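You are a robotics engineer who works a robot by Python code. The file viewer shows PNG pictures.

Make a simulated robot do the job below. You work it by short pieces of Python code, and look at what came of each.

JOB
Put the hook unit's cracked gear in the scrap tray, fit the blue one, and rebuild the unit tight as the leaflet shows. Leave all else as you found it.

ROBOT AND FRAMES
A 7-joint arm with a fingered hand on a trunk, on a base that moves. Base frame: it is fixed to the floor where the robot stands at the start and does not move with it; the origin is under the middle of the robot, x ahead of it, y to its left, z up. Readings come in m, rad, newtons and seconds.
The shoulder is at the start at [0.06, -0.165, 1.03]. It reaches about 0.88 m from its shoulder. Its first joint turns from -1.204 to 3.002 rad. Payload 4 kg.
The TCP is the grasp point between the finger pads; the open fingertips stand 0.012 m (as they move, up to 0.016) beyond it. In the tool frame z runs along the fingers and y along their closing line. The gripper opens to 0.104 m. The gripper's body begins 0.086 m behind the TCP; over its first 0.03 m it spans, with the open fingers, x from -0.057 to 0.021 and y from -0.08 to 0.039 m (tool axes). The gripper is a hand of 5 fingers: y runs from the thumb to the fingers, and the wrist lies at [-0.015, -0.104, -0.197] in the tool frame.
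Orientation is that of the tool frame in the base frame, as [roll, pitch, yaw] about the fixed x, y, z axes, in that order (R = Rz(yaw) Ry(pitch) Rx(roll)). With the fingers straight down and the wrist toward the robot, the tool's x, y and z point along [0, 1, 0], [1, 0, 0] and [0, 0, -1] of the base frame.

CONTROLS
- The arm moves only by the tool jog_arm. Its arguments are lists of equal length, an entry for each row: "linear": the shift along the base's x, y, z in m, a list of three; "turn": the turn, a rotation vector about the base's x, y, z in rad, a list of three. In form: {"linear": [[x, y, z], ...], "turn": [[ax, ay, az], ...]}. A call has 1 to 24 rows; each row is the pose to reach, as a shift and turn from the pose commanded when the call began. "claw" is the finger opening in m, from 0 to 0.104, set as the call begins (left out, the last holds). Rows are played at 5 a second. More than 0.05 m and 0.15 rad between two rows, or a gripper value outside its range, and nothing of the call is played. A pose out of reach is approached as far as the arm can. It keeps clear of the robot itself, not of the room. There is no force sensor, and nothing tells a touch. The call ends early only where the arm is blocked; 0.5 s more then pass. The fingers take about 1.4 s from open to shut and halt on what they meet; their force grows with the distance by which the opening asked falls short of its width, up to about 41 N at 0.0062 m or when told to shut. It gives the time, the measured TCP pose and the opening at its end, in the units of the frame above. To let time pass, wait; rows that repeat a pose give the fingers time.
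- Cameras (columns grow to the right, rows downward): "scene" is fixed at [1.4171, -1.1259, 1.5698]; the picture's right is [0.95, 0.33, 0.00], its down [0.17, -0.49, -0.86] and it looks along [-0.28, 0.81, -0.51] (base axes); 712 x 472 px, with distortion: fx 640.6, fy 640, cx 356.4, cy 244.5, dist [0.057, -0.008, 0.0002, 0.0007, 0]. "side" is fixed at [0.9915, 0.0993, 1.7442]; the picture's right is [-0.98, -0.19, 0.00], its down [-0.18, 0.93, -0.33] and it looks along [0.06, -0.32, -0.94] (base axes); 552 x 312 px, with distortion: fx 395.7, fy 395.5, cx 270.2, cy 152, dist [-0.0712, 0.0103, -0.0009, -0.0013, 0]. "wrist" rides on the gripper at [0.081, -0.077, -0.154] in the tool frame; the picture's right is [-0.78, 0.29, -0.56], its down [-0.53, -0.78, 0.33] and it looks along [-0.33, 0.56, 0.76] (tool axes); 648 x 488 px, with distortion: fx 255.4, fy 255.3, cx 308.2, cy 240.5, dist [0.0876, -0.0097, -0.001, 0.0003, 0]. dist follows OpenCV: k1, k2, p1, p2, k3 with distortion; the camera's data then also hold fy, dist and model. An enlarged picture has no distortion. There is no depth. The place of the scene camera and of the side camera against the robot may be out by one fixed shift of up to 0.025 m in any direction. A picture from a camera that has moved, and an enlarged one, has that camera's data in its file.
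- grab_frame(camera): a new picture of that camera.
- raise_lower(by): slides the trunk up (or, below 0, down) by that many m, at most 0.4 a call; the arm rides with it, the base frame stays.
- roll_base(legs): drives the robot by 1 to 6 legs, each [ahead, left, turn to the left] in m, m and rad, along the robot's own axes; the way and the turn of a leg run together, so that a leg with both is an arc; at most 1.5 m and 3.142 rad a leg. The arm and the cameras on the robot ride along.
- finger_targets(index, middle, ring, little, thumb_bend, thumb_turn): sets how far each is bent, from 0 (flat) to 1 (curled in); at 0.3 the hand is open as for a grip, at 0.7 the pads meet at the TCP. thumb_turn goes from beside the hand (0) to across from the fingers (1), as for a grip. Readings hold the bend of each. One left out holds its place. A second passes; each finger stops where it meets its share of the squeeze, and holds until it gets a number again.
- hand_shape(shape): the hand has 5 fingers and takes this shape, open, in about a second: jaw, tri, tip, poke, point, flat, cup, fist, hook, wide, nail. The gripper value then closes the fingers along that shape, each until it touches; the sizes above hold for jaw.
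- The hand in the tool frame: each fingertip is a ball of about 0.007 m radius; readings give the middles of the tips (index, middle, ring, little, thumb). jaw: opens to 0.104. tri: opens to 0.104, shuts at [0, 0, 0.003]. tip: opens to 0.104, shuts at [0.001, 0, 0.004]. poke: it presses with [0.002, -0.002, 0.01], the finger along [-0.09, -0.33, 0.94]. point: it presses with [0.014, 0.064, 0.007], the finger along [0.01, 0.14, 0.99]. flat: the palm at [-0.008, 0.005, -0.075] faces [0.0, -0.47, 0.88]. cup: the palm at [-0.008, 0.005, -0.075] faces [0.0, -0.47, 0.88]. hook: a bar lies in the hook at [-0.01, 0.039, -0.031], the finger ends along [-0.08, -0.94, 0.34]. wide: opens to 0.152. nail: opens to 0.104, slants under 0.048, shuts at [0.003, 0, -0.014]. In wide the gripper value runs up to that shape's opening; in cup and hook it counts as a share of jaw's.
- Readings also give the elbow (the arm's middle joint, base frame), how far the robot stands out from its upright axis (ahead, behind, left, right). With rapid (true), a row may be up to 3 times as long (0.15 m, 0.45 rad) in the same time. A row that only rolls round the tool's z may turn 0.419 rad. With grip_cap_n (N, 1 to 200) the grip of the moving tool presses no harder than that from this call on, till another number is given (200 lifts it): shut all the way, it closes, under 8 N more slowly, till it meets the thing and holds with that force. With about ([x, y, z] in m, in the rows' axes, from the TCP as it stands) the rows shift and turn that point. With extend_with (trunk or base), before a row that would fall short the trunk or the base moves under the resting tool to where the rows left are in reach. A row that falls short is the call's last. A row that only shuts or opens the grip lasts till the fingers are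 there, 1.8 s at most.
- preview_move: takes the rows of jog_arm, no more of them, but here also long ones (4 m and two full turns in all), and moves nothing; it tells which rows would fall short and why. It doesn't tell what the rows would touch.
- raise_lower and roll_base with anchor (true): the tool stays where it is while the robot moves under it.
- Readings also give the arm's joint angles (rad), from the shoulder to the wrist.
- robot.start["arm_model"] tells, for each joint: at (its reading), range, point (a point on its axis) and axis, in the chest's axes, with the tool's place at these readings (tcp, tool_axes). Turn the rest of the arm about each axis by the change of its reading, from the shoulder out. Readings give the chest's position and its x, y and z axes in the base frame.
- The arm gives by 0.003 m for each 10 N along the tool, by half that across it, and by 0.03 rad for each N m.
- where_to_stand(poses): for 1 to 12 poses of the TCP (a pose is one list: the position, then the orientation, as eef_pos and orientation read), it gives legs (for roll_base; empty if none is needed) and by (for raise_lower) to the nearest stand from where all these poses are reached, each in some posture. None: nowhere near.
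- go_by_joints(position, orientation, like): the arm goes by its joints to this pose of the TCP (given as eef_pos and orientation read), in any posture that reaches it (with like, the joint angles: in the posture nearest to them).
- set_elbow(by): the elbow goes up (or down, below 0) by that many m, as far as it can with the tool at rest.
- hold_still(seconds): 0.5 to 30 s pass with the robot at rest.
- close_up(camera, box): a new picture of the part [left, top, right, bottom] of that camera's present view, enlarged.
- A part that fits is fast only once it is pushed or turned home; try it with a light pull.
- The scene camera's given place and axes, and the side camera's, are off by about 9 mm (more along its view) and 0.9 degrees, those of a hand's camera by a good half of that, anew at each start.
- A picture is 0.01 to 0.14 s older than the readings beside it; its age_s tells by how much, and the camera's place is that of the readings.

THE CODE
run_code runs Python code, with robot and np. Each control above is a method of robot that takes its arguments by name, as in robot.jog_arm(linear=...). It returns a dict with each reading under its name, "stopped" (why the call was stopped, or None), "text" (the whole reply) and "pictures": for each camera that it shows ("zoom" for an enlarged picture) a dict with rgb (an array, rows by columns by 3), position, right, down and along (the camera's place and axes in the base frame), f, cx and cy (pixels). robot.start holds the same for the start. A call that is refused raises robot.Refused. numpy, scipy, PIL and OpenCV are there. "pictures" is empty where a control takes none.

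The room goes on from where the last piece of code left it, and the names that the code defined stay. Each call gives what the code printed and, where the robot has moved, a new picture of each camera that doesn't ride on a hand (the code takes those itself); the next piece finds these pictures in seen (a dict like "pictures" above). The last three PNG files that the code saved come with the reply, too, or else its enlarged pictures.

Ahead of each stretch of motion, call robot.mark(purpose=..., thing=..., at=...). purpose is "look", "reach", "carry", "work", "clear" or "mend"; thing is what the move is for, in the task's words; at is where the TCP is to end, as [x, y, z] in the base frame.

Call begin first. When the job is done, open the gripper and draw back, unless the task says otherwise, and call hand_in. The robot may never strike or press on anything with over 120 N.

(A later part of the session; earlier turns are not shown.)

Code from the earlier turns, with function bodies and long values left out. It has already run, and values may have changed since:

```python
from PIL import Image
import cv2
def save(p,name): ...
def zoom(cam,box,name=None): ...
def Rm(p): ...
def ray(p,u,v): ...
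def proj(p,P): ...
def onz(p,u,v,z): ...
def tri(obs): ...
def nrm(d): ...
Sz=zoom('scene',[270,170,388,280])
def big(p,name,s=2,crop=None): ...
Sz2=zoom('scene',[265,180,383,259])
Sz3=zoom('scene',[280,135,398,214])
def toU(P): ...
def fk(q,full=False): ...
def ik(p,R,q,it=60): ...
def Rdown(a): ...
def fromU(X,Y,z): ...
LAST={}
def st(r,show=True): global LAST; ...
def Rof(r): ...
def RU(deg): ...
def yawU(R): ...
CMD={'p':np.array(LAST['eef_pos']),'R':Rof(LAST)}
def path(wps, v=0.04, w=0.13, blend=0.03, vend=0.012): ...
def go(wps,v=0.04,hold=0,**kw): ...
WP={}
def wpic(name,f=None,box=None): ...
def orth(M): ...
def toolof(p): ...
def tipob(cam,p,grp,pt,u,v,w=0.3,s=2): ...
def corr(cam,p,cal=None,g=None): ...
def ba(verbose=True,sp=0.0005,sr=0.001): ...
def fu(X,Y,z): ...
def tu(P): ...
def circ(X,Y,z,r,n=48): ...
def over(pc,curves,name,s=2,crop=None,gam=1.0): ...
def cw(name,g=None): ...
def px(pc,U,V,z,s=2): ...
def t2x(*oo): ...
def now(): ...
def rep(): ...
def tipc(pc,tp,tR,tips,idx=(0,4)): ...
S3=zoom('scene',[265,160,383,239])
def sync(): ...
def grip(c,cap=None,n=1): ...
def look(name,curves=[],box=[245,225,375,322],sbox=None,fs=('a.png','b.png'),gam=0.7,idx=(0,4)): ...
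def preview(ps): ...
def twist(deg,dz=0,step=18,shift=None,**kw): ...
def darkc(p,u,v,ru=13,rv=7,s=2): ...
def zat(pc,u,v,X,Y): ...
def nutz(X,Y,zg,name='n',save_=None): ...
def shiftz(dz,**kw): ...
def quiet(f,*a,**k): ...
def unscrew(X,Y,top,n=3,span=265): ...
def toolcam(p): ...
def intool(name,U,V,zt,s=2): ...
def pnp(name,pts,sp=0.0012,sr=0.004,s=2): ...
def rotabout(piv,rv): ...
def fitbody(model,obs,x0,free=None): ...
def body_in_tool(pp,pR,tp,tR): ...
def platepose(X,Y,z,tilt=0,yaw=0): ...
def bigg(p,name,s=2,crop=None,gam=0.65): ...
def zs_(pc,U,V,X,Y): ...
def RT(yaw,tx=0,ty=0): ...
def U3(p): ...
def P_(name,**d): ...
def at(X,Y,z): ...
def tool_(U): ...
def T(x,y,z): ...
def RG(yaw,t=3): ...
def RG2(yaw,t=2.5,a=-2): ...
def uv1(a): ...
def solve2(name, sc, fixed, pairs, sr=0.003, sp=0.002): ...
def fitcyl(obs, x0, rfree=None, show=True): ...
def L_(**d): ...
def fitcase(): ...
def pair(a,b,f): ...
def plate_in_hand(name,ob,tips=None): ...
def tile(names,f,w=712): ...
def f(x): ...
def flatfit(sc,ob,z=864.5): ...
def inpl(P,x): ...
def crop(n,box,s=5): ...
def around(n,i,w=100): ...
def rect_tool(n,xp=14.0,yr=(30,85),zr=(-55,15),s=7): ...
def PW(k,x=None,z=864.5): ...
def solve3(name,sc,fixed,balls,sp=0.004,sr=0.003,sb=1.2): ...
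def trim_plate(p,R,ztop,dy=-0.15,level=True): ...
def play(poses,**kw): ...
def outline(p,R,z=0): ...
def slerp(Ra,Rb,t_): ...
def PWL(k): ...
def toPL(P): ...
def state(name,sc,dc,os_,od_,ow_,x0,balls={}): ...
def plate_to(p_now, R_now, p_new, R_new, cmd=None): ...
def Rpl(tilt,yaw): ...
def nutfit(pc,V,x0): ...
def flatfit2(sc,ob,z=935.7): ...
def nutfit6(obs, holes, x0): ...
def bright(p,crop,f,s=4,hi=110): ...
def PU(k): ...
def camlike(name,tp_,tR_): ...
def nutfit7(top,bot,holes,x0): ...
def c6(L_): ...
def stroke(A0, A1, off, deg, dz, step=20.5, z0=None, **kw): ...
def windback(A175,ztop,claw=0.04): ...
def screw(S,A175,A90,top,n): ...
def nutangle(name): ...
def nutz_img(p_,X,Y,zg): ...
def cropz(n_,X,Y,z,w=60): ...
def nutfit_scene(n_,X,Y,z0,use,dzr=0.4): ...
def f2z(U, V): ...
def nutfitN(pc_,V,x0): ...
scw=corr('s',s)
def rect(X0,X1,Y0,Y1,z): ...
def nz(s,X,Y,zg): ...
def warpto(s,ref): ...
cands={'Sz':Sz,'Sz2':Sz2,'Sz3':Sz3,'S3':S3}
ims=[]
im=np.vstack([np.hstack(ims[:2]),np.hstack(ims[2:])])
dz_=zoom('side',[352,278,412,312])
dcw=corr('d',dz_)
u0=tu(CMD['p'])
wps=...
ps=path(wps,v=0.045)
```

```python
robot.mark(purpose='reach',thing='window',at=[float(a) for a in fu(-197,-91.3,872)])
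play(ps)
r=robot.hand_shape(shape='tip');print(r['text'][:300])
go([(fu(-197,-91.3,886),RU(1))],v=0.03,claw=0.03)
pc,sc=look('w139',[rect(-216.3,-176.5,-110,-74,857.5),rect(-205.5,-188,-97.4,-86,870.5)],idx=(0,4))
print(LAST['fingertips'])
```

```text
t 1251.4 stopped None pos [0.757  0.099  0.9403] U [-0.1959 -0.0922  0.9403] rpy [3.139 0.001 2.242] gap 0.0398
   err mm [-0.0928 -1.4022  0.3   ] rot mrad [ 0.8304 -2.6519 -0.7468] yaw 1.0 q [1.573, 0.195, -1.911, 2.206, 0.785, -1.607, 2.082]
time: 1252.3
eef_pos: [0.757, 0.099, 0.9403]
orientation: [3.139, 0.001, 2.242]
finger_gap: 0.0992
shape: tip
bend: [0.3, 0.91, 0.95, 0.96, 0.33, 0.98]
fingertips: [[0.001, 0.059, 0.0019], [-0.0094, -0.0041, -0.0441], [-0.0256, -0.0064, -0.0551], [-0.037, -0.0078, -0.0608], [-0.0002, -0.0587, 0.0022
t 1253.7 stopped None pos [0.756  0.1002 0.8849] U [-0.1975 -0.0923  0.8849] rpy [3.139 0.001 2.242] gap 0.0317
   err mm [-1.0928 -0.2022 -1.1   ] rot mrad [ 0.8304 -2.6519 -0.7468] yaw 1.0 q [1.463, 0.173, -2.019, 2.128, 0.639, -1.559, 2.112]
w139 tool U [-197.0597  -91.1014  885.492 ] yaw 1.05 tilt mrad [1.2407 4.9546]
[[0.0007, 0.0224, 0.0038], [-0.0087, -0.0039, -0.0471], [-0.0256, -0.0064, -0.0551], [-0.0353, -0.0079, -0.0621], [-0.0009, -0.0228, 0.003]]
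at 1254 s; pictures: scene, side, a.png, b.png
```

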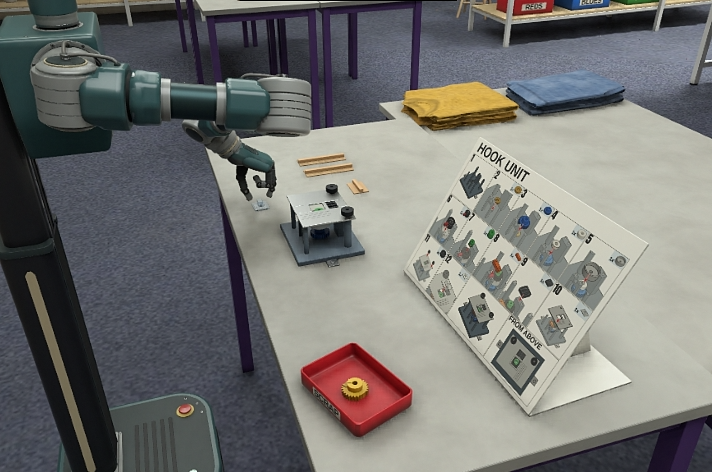

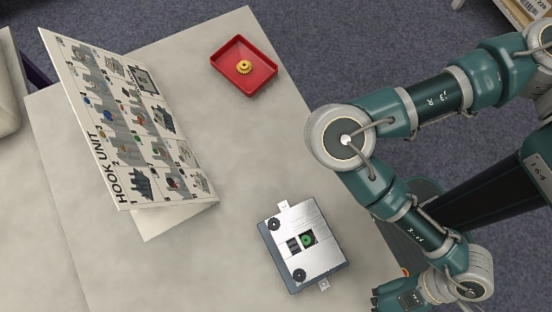

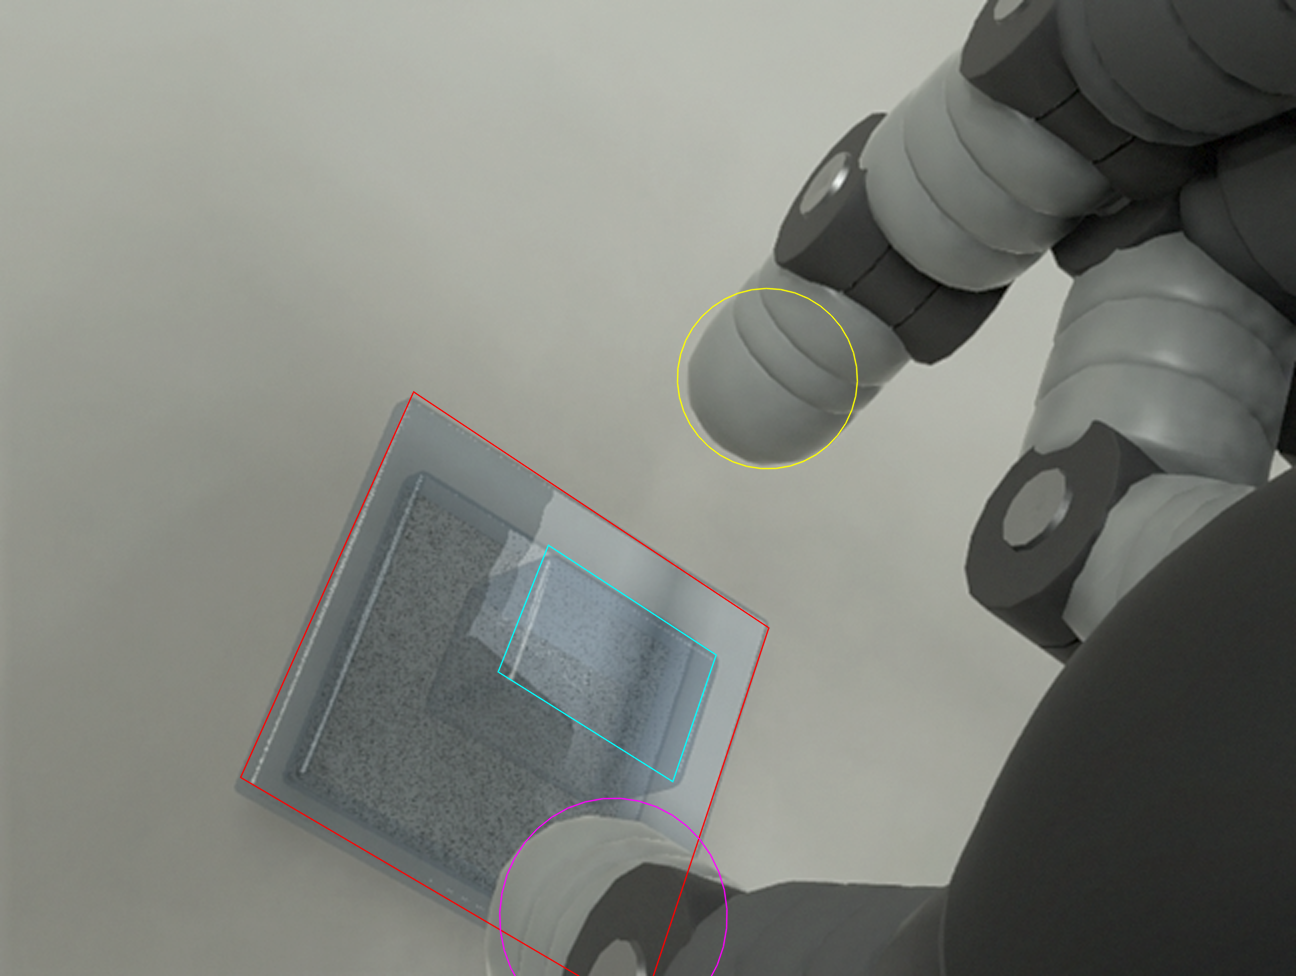

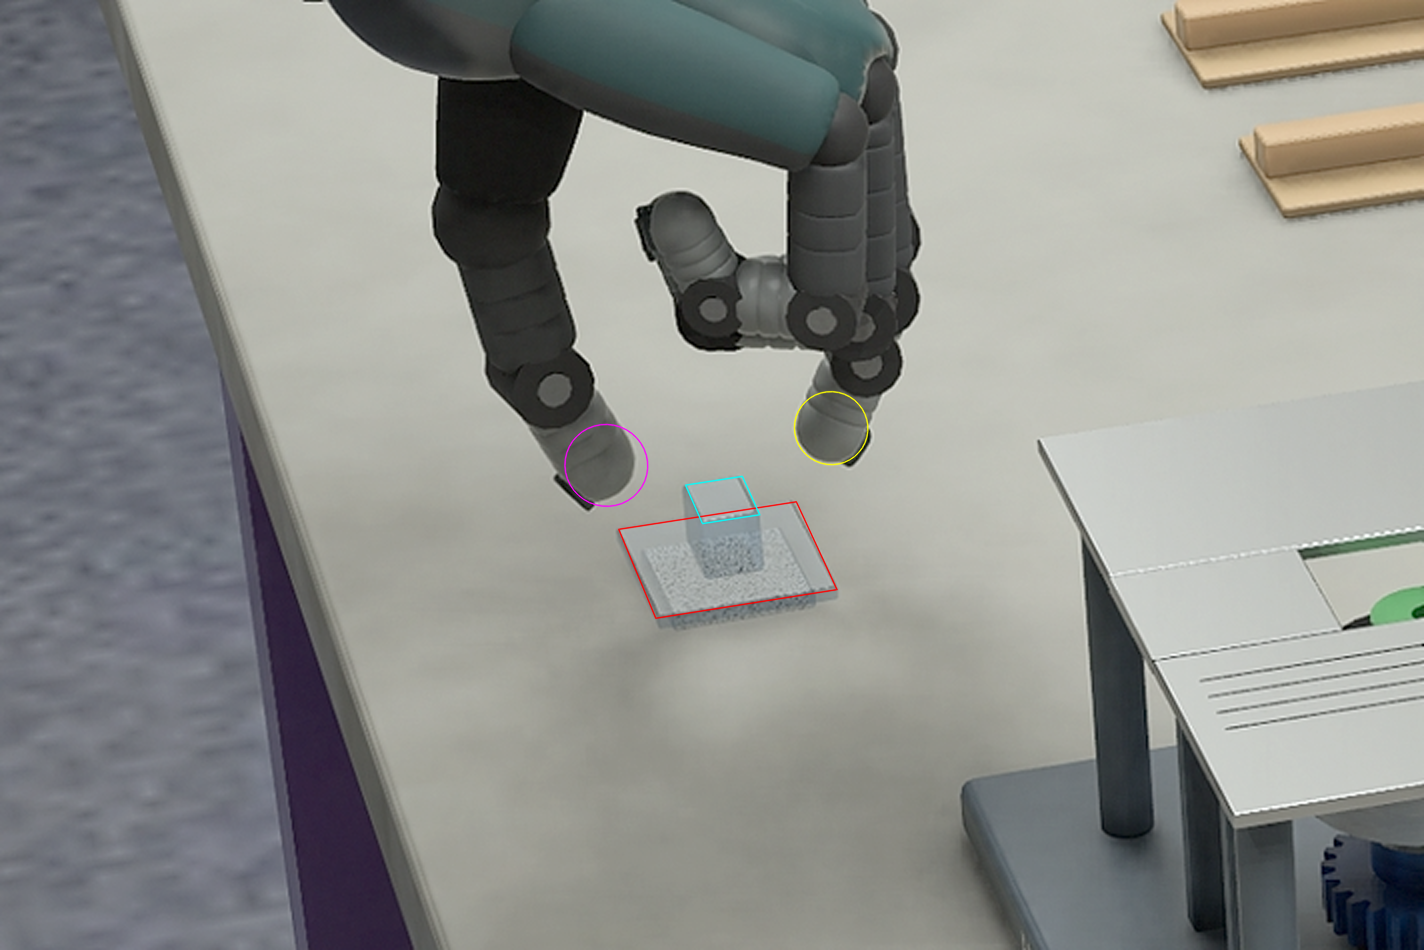

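```python
go([(fu(-196.6,-91.9,871.5),RU(1))],v=0.02)
grip(0.0,cap=12)
pc,sc=look('w140',[rect(-216.3,-176.5,-110,-74,857.5),rect(-205.5,-188,-97.4,-86,870.5)],idx=(0,4))
```

```text
t 1254.6 stopped None pos [0.7564 0.1009 0.8707] U [-0.1978 -0.0915  0.8707] rpy [3.139 0.001 2.242] gap 0.0311
   err mm [-0.4603  1.1804 -0.8   ] rot mrad [ 0.8304 -2.6519 -0.7468] yaw 1.0 q [1.435, 0.169, -2.04, 2.103, 0.606, -1.548, 2.115]
t 1256.4 stopped None pos [0.7561 0.1009 0.8708] U [-0.198  -0.0918  0.8708] rpy [3.139 0.001 2.242] gap 0.0085
   err mm [-0.7603  1.1804 -0.7   ] rot mrad [ 0.8304 -2.6519 -0.7468] yaw 1.0 q [1.433, 0.169, -2.04, 2.105, 0.606, -1.548, 2.117]
   tips [  1.    8.2   3.7  -9.1  -3.9 -51.2 -25.2  -7.2 -59.2 -36.1  -7.3 -65.5  -0.7 -13.7   3.7]
w140 tool U [-198.4441  -93.8699  871.3273] yaw 1.01 tilt mrad [0.3854 3.7448]
at 1256 s; pictures: scene, side, a.png, b.png
```

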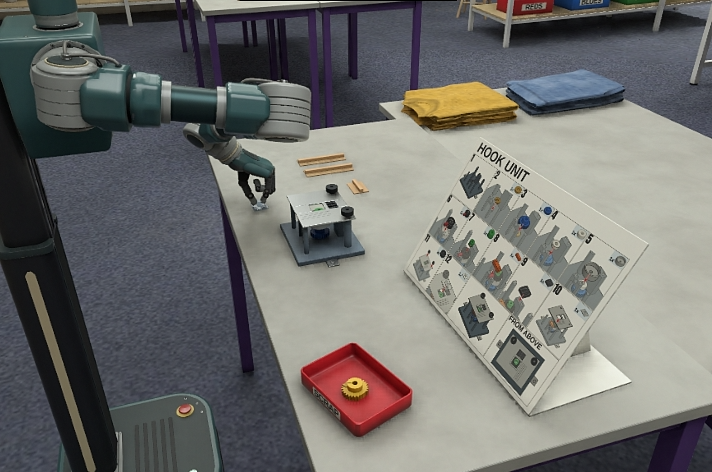

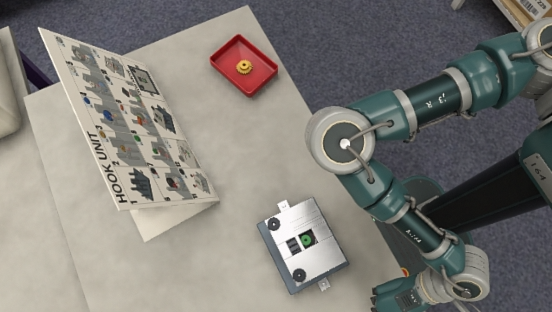

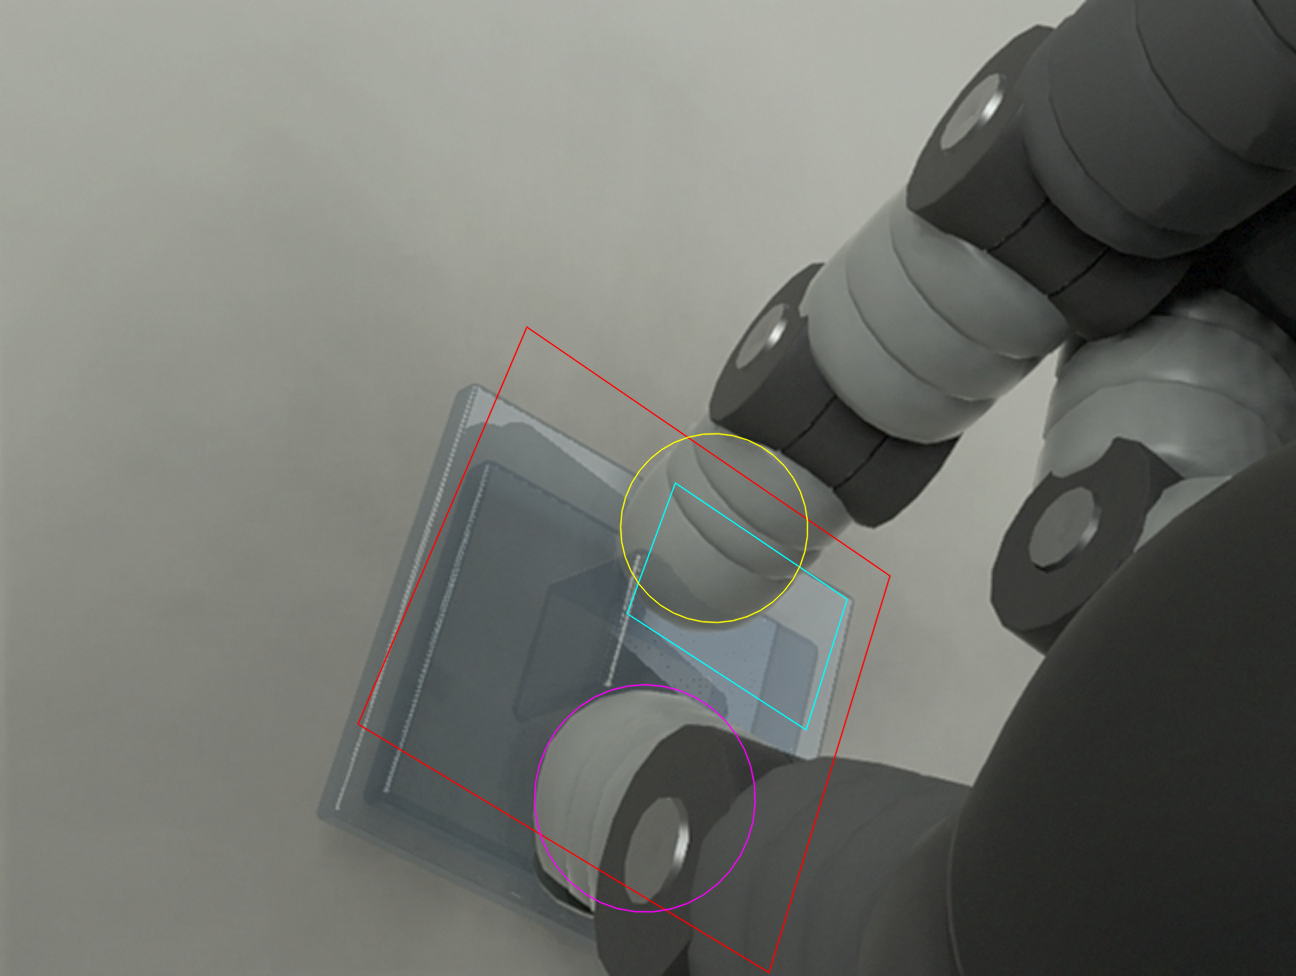

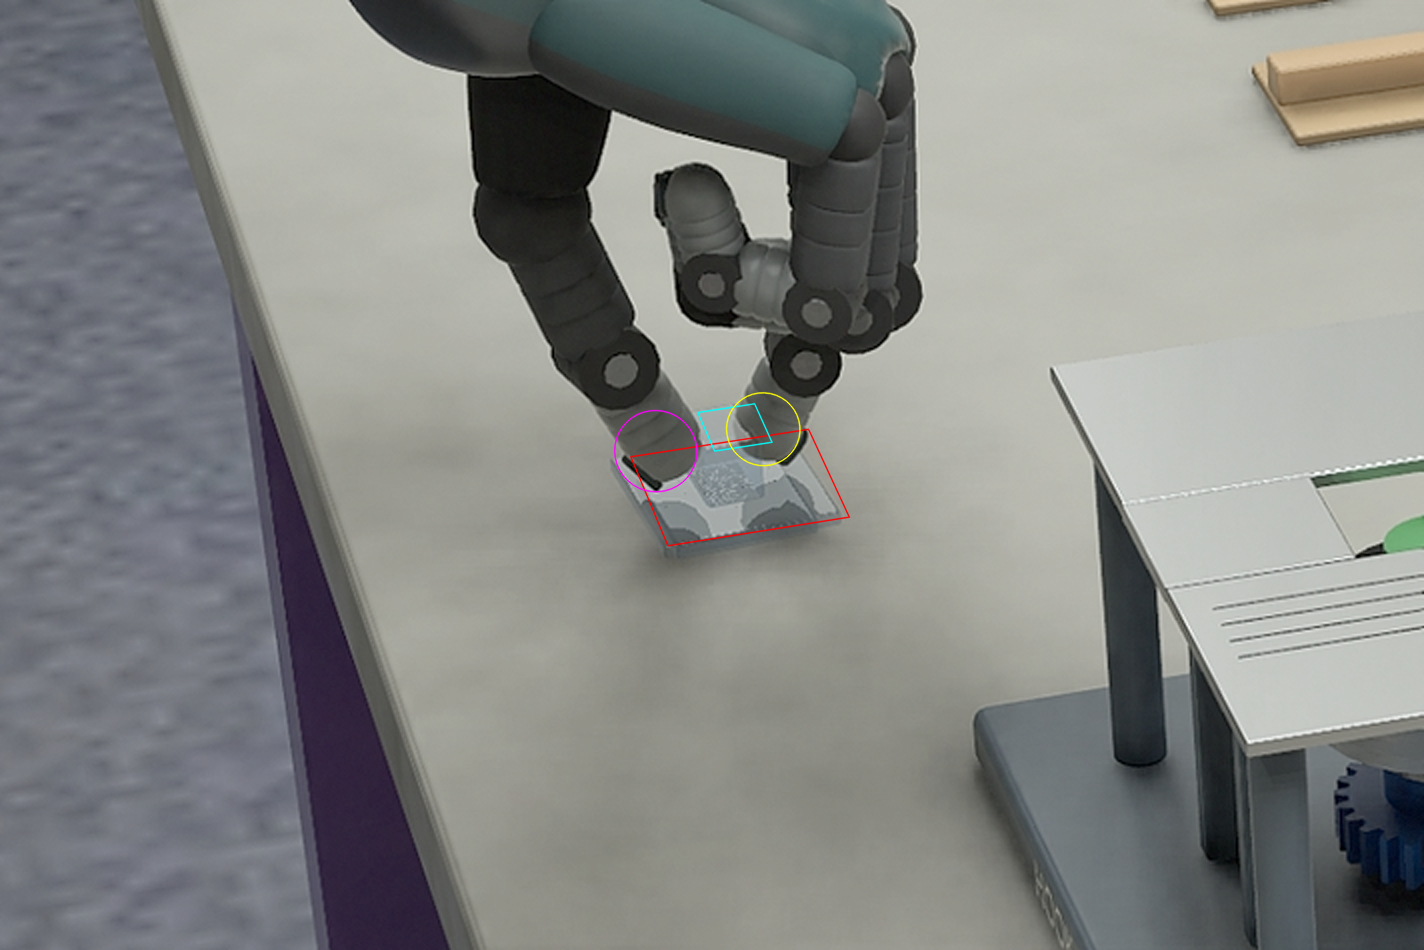

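```python
pA=cw('w139')
for a in [(414,396),(250,783),(767,625)]: print('before',px(pA,*a,857.5))
for a in [(549,552),(511,680)]: print('knob before',px(pA,*a,870.5))
for a in [(477,385),(337,810),(851,600)]: print('now',px(pc,*a,857.5))
for a in [(640,555),(608,686)]: print('knob now',px(pc,*a,870.5))
s=zoom('scene',[231,185,291,225]);WP['win_s2']=s;scw2=corr('s',s);over(scw2,[],'a.png',gam=1.0)
dz_=zoom('side',[352,278,412,312]);WP['win_d2']=dz_;dcw2=corr('d',dz_);over(dcw2,[],'b.png',gam=0.8)
```

```text
before [-216.0594  -74.3217  857.5   ]
before [-215.3711 -110.0172  857.5   ]
before [-176.7023  -73.8789  857.5   ]
knob before [-205.1751  -86.4841  870.5   ]
knob before [-204.194   -97.4162  870.5   ]
now [-218.2154  -81.0269  857.5   ]
now [-215.1519 -116.323   857.5   ]
now [-179.4413  -78.1556  857.5   ]
knob now [-206.1308  -92.7967  870.5   ]
knob now [-204.8838 -103.0928  870.5   ]
at 1256 s; pictures: a.png, b.png
```

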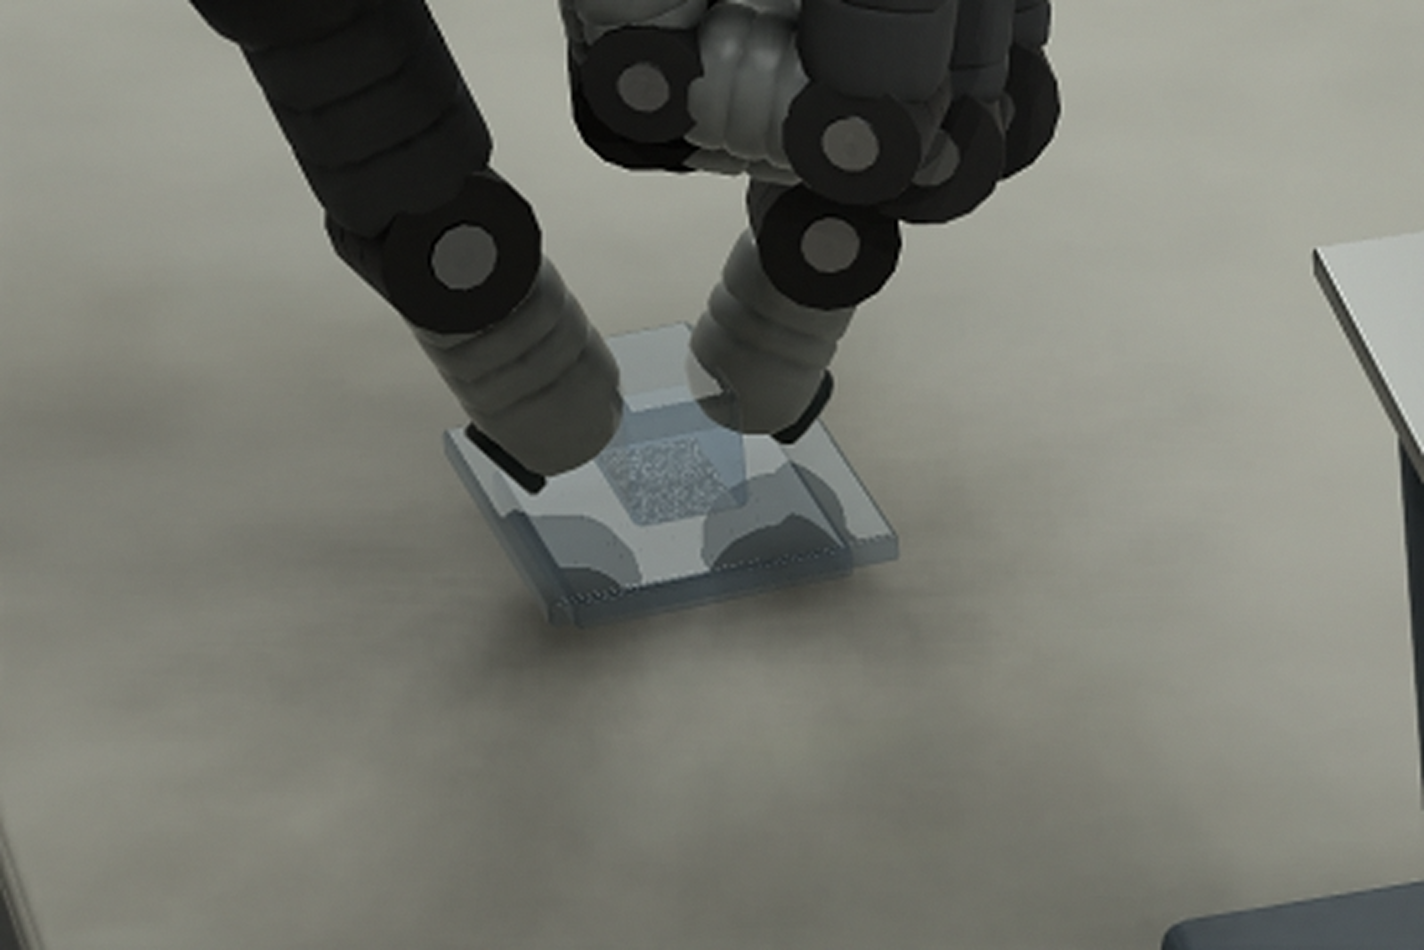

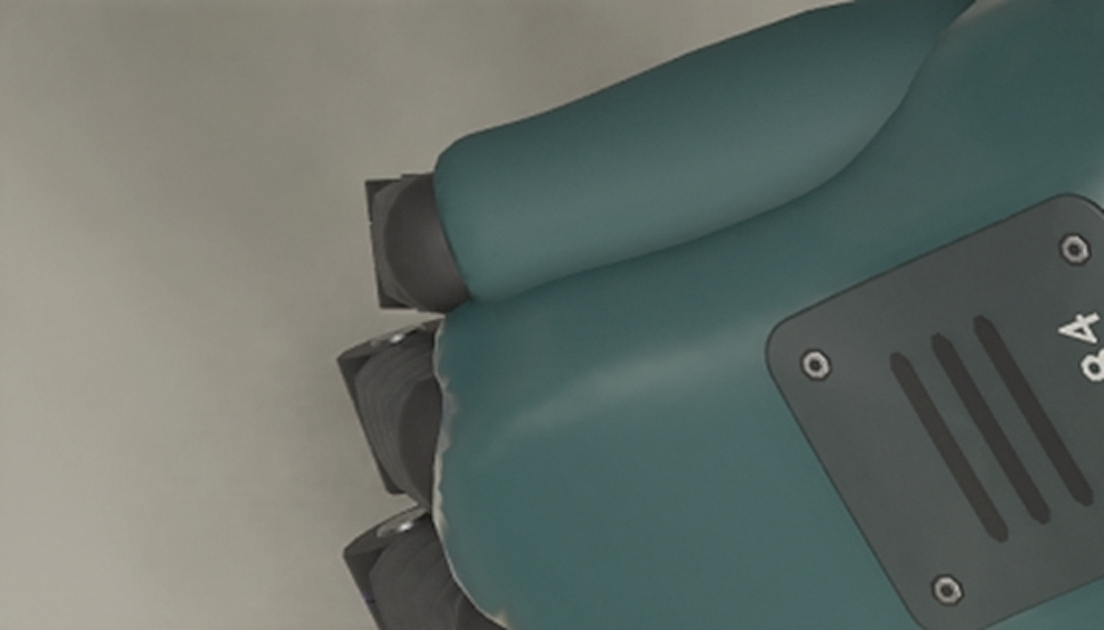

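```python
u0=tu(CMD['p'])
robot.mark(purpose='carry',thing='window',at=[float(a) for a in fu(-0.1,0.6,953.5)])
wps=[(fu(u0[0],u0[1],890),RU(1),0.02),(fu(-180,-84,945),RU(0.5)),(fu(-125,-58,978),RU(-1)),(fu(-30,-13,982),RU(-3)),(fu(-0.1,0.6,973),RU(-3.6)),(fu(-0.1,0.6,961.5),RU(-3.6),0.012)]
ps=path(wps,v=0.03);print(len(ps))
for p,R in ps: print(np.round(tu(p),1),round(yawU(R),1))
r=play(ps);print(r['fingertips'])
opening=np.array([PU(k) for k in ('winLf','winRf','winRb','winLb','winLf')])
pc,sc=look('w141',[opening],sbox=[288,182,352,225],idx=(0,4))
```

```text
12
[-196.6  -91.9  884.9] 1.0
[-191.3  -89.4  907.7] 0.8
[-182.9  -85.4  935.4] 0.6
[-164.9  -76.8  954.1] 0.1
[-141.7  -65.9  968. ] -0.5
[-117.8  -54.6  978.3] -1.2
[-91.5 -42.1 979.4] -1.7
[-64.8 -29.5 980.5] -2.3
[-38.6 -17.1 981.6] -2.8
[-13.3  -5.4 977. ] -3.3
[ -0.1   0.6 970.9] -3.6
[ -0.1   0.6 961.5] -3.6
t 1259.4 stopped None pos [0.9502 0.0006 0.96  ] U [-0.0003  0.0011  0.96  ] rpy [3.137 0.    2.163] gap 0.0083
   err mm [ 0.3329  0.4639 -1.5   ] rot mrad [ 2.5626 -3.8113  0.5371] yaw -3.6 q [1.691, 0.855, -1.998, 2.241, 0.733, -1.251, 1.667]
[[0.001, 0.0082, 0.0037], [-0.009, -0.0021, -0.0579], [-0.0249, -0.0047, -0.0649], [-0.0363, -0.0058, -0.0699], [0.0011, -0.0134, 0.0018]]
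w141 tool U [ -0.4335   0.9208 962.0039] yaw -3.62 tilt mrad [-0.2098  4.4352]
at 1259 s; pictures: scene, side, a.png, b.png
```

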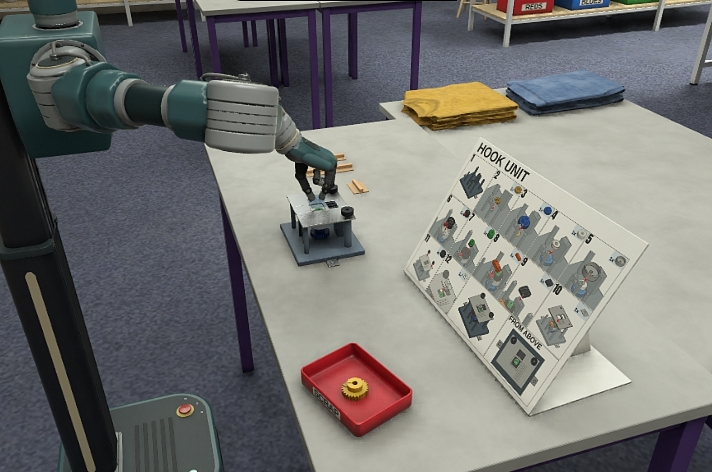

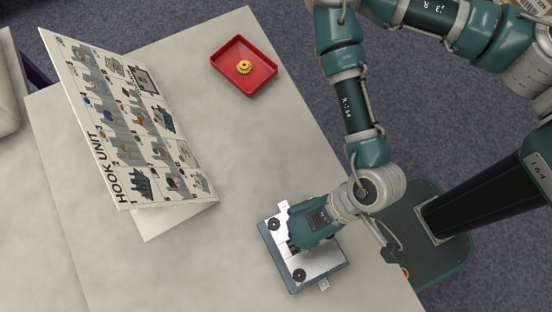

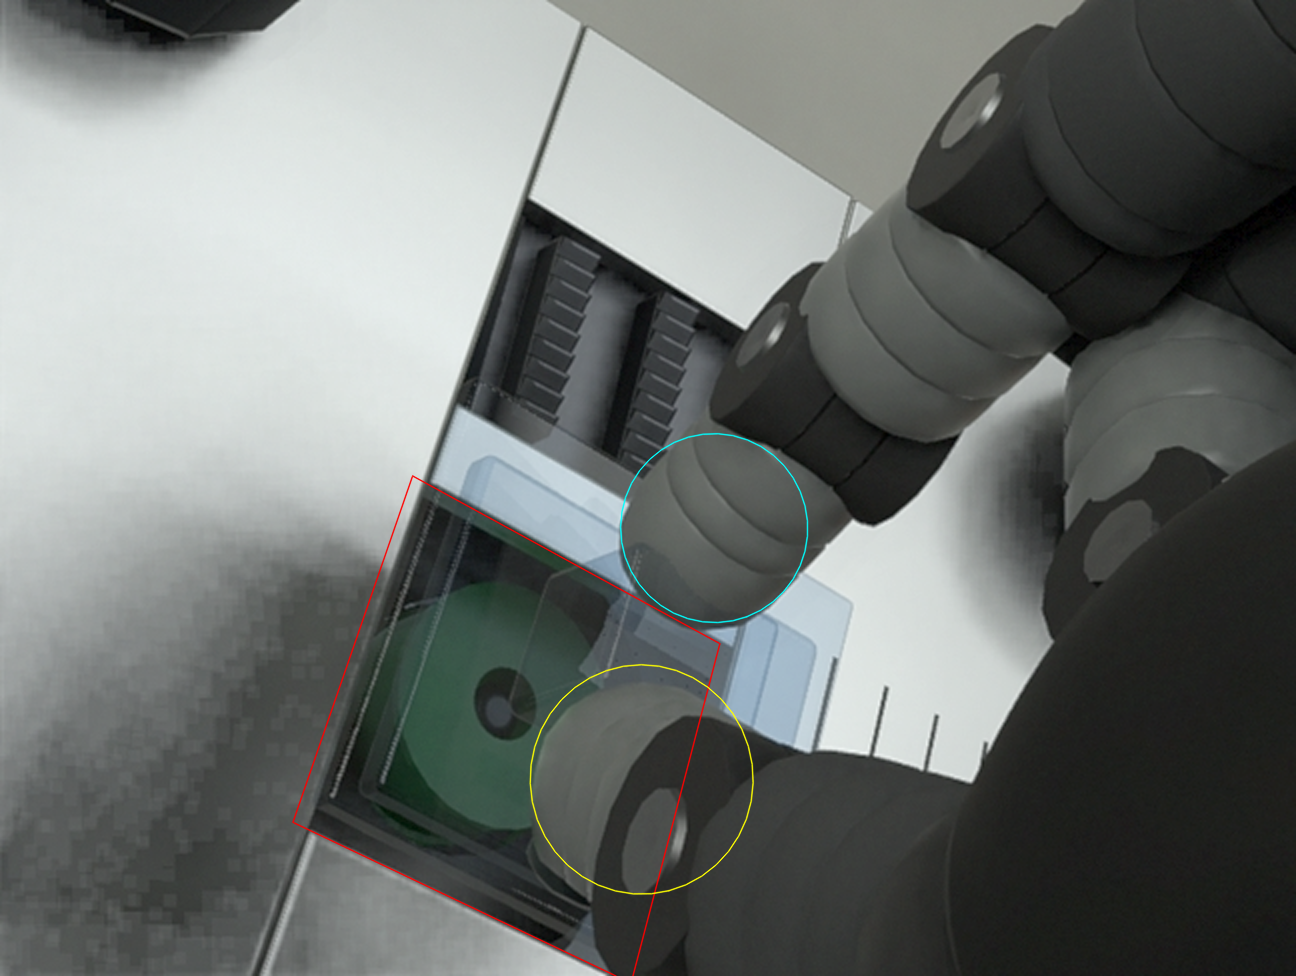

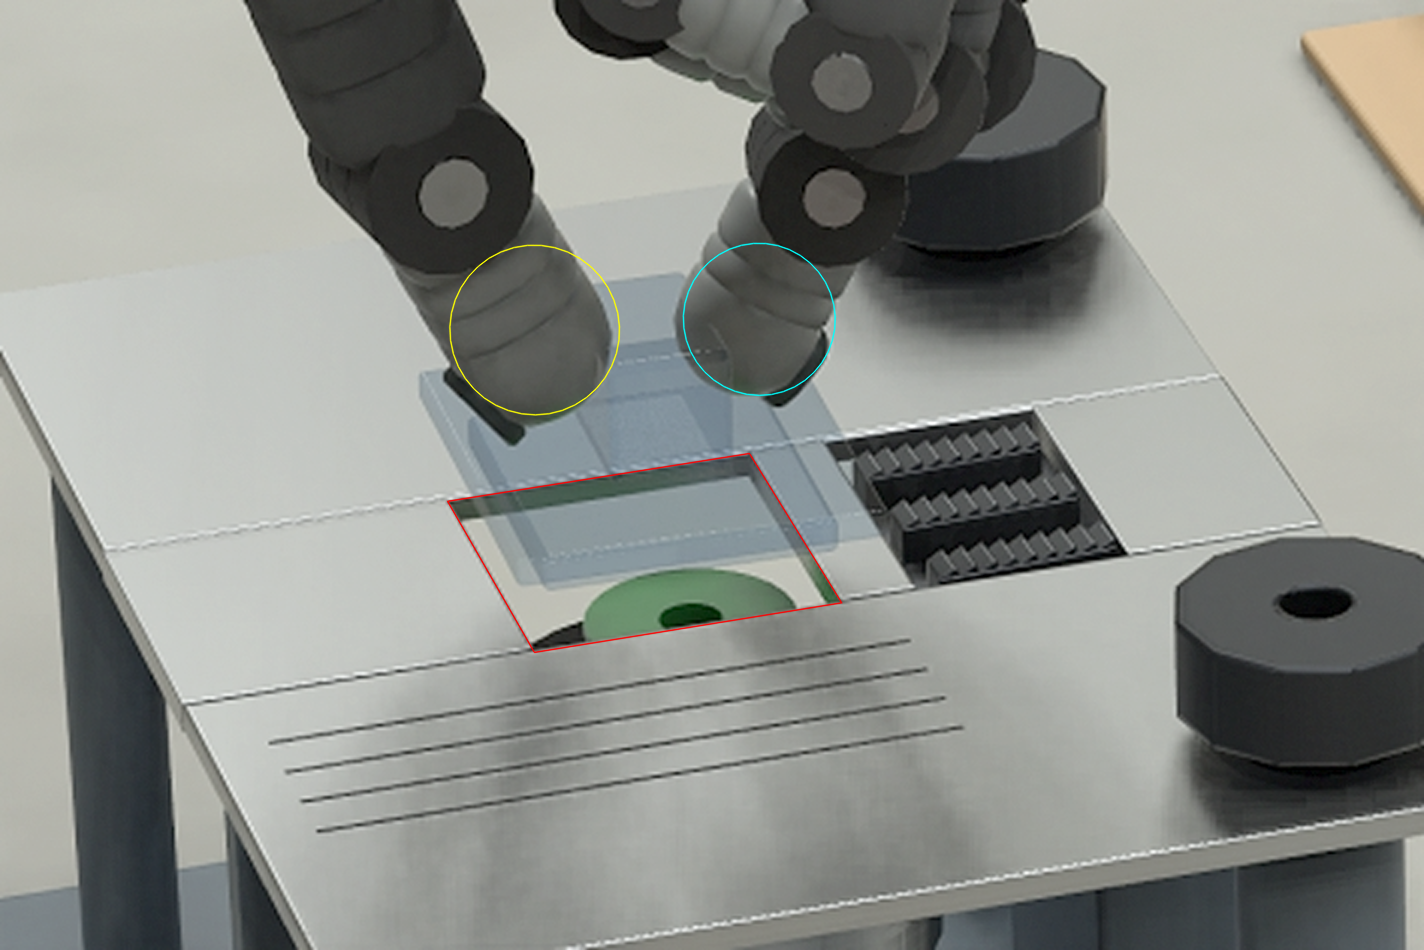

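```python
def enh(p,crop,f,s=4,lo=2,hi=98,gam=1.0):
    im=p['rgb'][crop[1]:crop[3],crop[0]:crop[2]].astype(np.float32)
    a,b=np.percentile(im,lo),np.percentile(im,hi);im=np.clip((im-a)/(b-a),0,1)**gam
    im=cv2.resize((im*255).astype(np.uint8),None,fx=s,fy=s,interpolation=cv2.INTER_CUBIC);Image.fromarray(im).save(f)
enh(WP['w141s'],(190,120,490,340),'a.png',lo=25,hi=99.5)
enh(WP['w141'],(140,170,450,480),'b.png',s=3,gam=0.6)
```

```text
at 1259 s; pictures: a.png, b.png
```

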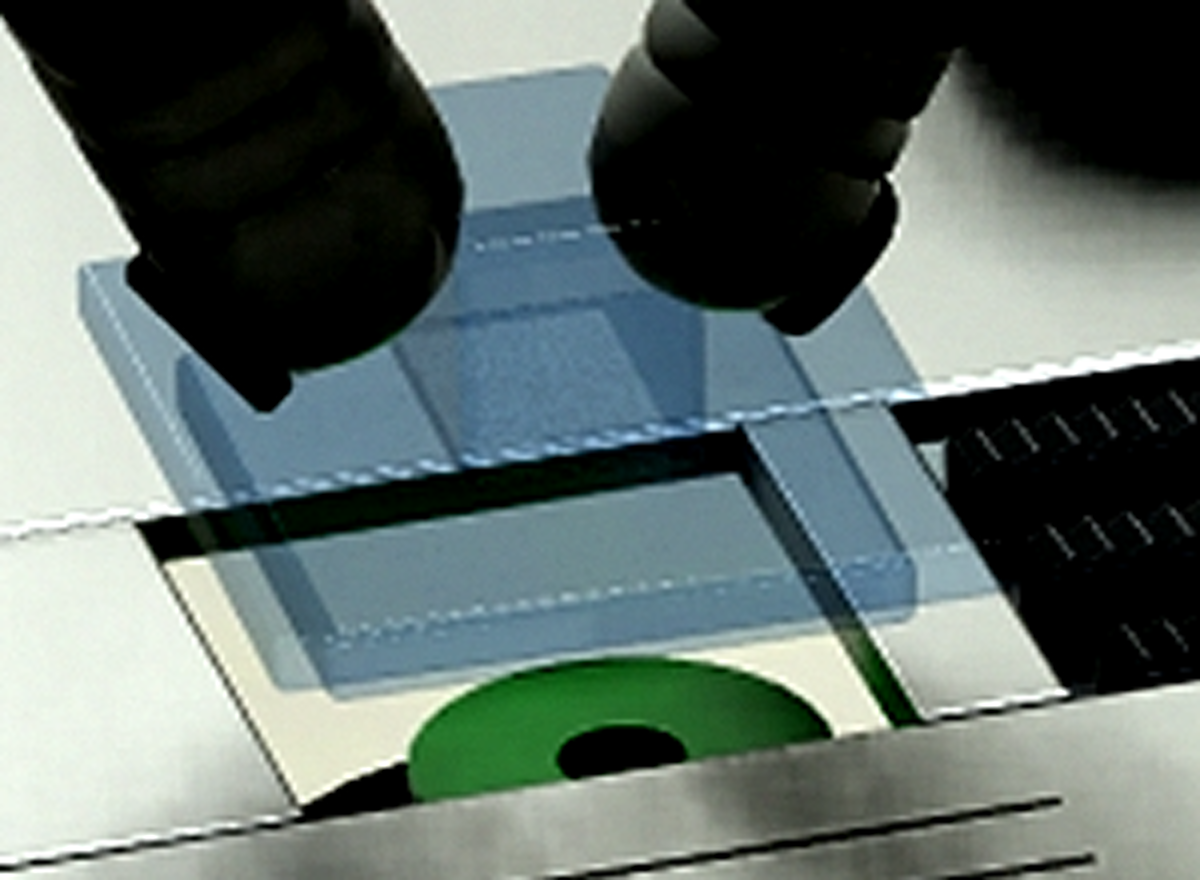

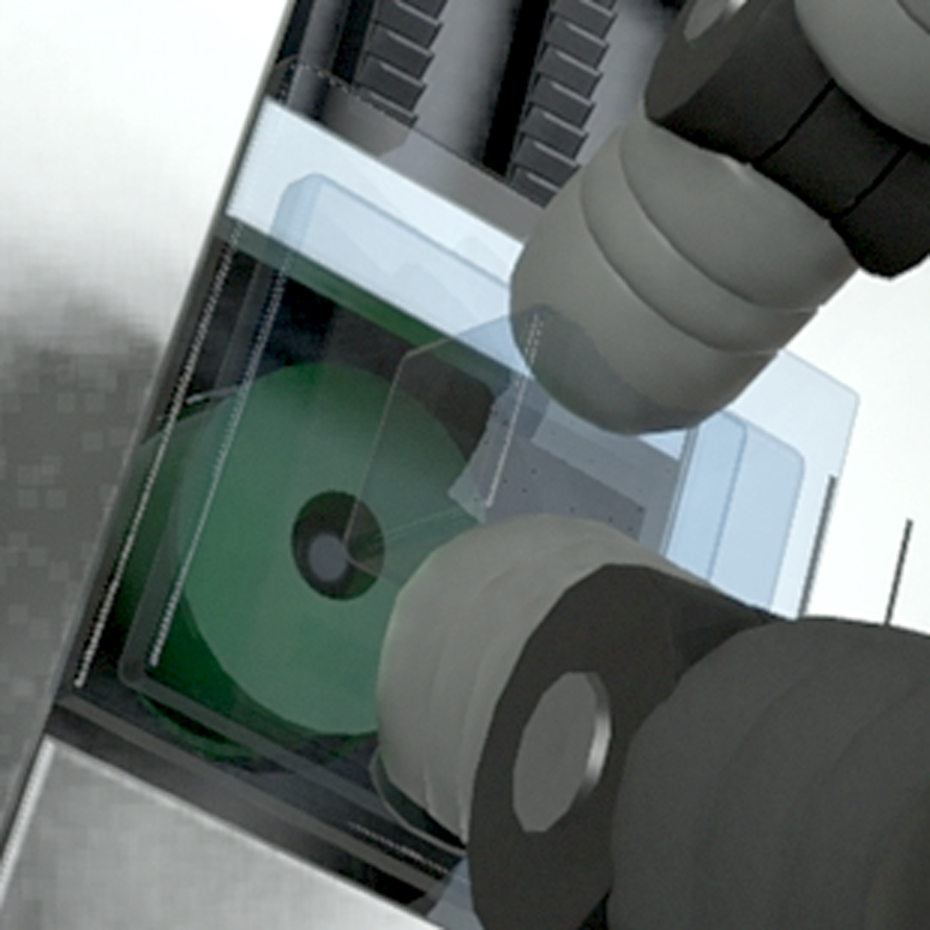

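```python
fixed=[(PU('sLb'),(585,26)),(PU('sRb'),(853,201)),(PU('slotLb'),(528,198)),(PU('slotLf'),(458,405)),(PU('winLb'),(432,484)),(PU('winLf'),(312,831))]
tp,tR,pc2=solve2('w141',sc,fixed,[((332,797),(421,372.5)),((853,604),(884,508.5)),((638,551),(681.5,271.5))])
WM={'mp':(-19.75,17.85,0),'mm':(-19.75,-17.85,0),'pp':(19.75,17.85,0),'pm':(19.75,-17.85,0),'kmp':(-8.5,5.6,13),'kmm':(-8.5,-5.6,13),'bpm':(14.3,-13.9,-7),'bpp':(14.3,13.9,-7)}
print('on the table:');fitbody(WM,[(cw('w139'),{'mp':(414,396),'mm':(250,783),'pp':(767,625),'kmp':(549,552),'kmm':(511,680)}),(scw,{'mm':(483,425),'mp':(826,371),'pp':(916,538),'pm':(564,597),'kmm':(614,340),'kmp':(721,324),'bpm':(597,625),'bpp':(872,581)})],[-197,-91,857.5,0,0,0])
print('now:');bp,bR=fitbody(WM,[(pc2,{'mp':(476,379),'mm':(332,797),'pp':(853,604),'kmp':(638,551),'kmm':(606,677)}),(sc,{'mm':(421,372.5),'pm':(518,563),'pp':(884,508.5),'kmp':(681.5,271.5),'bpm':(546.5,589),'bpp':(838.5,547.5)})],[0,-3,947,0,0,0])
print('plug bottom centre',bp+bR@np.array([0,0,-7]))
op=np.array([tu(PU(k)) for k in ('winLf','winRf','winRb','winLb')]);print(op,op.mean(0))
```

```text
w141 tool [ -1.6646   1.4008 960.6164] vs cmd [-1.5646  0.8008 -0.8836] yaw -3.7 tilt [1.4 2.5] res [ 0.4  1.9  0.5 -0.4  0.3 -1.4 -1.1  1.6 -0.8 -1.2  0.3  0.4  0.2  0.5  2.7]
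on the table:
body pos [-196.1889  -91.9159  857.973 ] rot deg [-0.36   -0.4733  1.3113] rms 1.11 max 2.6
now:
body pos [ -1.1691  -1.9266 947.1911] rot deg [-0.5683  0.4601 -1.0033] rms 1.79 max 4.4
plug bottom centre [ -1.2259  -1.9955 940.1917]
[[-16.6812 -18.3217 935.85  ]
 [ 15.7187 -18.3782 935.85  ]
 [ 15.7713  11.7217 935.85  ]
 [-16.6287  11.7783 935.85  ]] [ -0.455  -3.3   935.85 ]
at 1259 s; pictures: none, as the robot has not moved
```

```python
play([(fu(0.6,-0.7,960.2),RU(-2.9)),(fu(0.65,-0.75,958.6),RU(-2.8))])
def winc(p,R):
    out=[]
    for hx,hy,z in [(19.75,17.85,0),(14.3,13.9,-7)]:
        out.append(np.array([fu(*(p+R@np.array([a*hx,b*hy,z]))) for a,b in [(-1,-1),(1,-1),(1,1),(-1,1),(-1,-1)]]))
    return out
pc,sc=look('w142',[],sbox=[288,182,352,225],idx=())
enh(WP['w142s'],(190,120,490,340),'b.png',lo=25,hi=99.5)
```

```text
t 1260.1 stopped None pos [0.9493 0.0001 0.9584] U [-0.0004  0.0001  0.9584] rpy [3.14  0.    2.176] gap 0.0083
   err mm [ 0.0473  1.3807 -0.2   ] rot mrad [ 0.9064 -1.3096 -0.4256] yaw -2.8 q [1.686, 0.864, -2.002, 2.241, 0.724, -1.237, 1.655]
w142 tool U [ -0.1764   0.3197 959.2486] yaw -2.77 tilt mrad [-0.9974  4.5097]
at 1260 s; pictures: scene, side, a.png, b.png
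```

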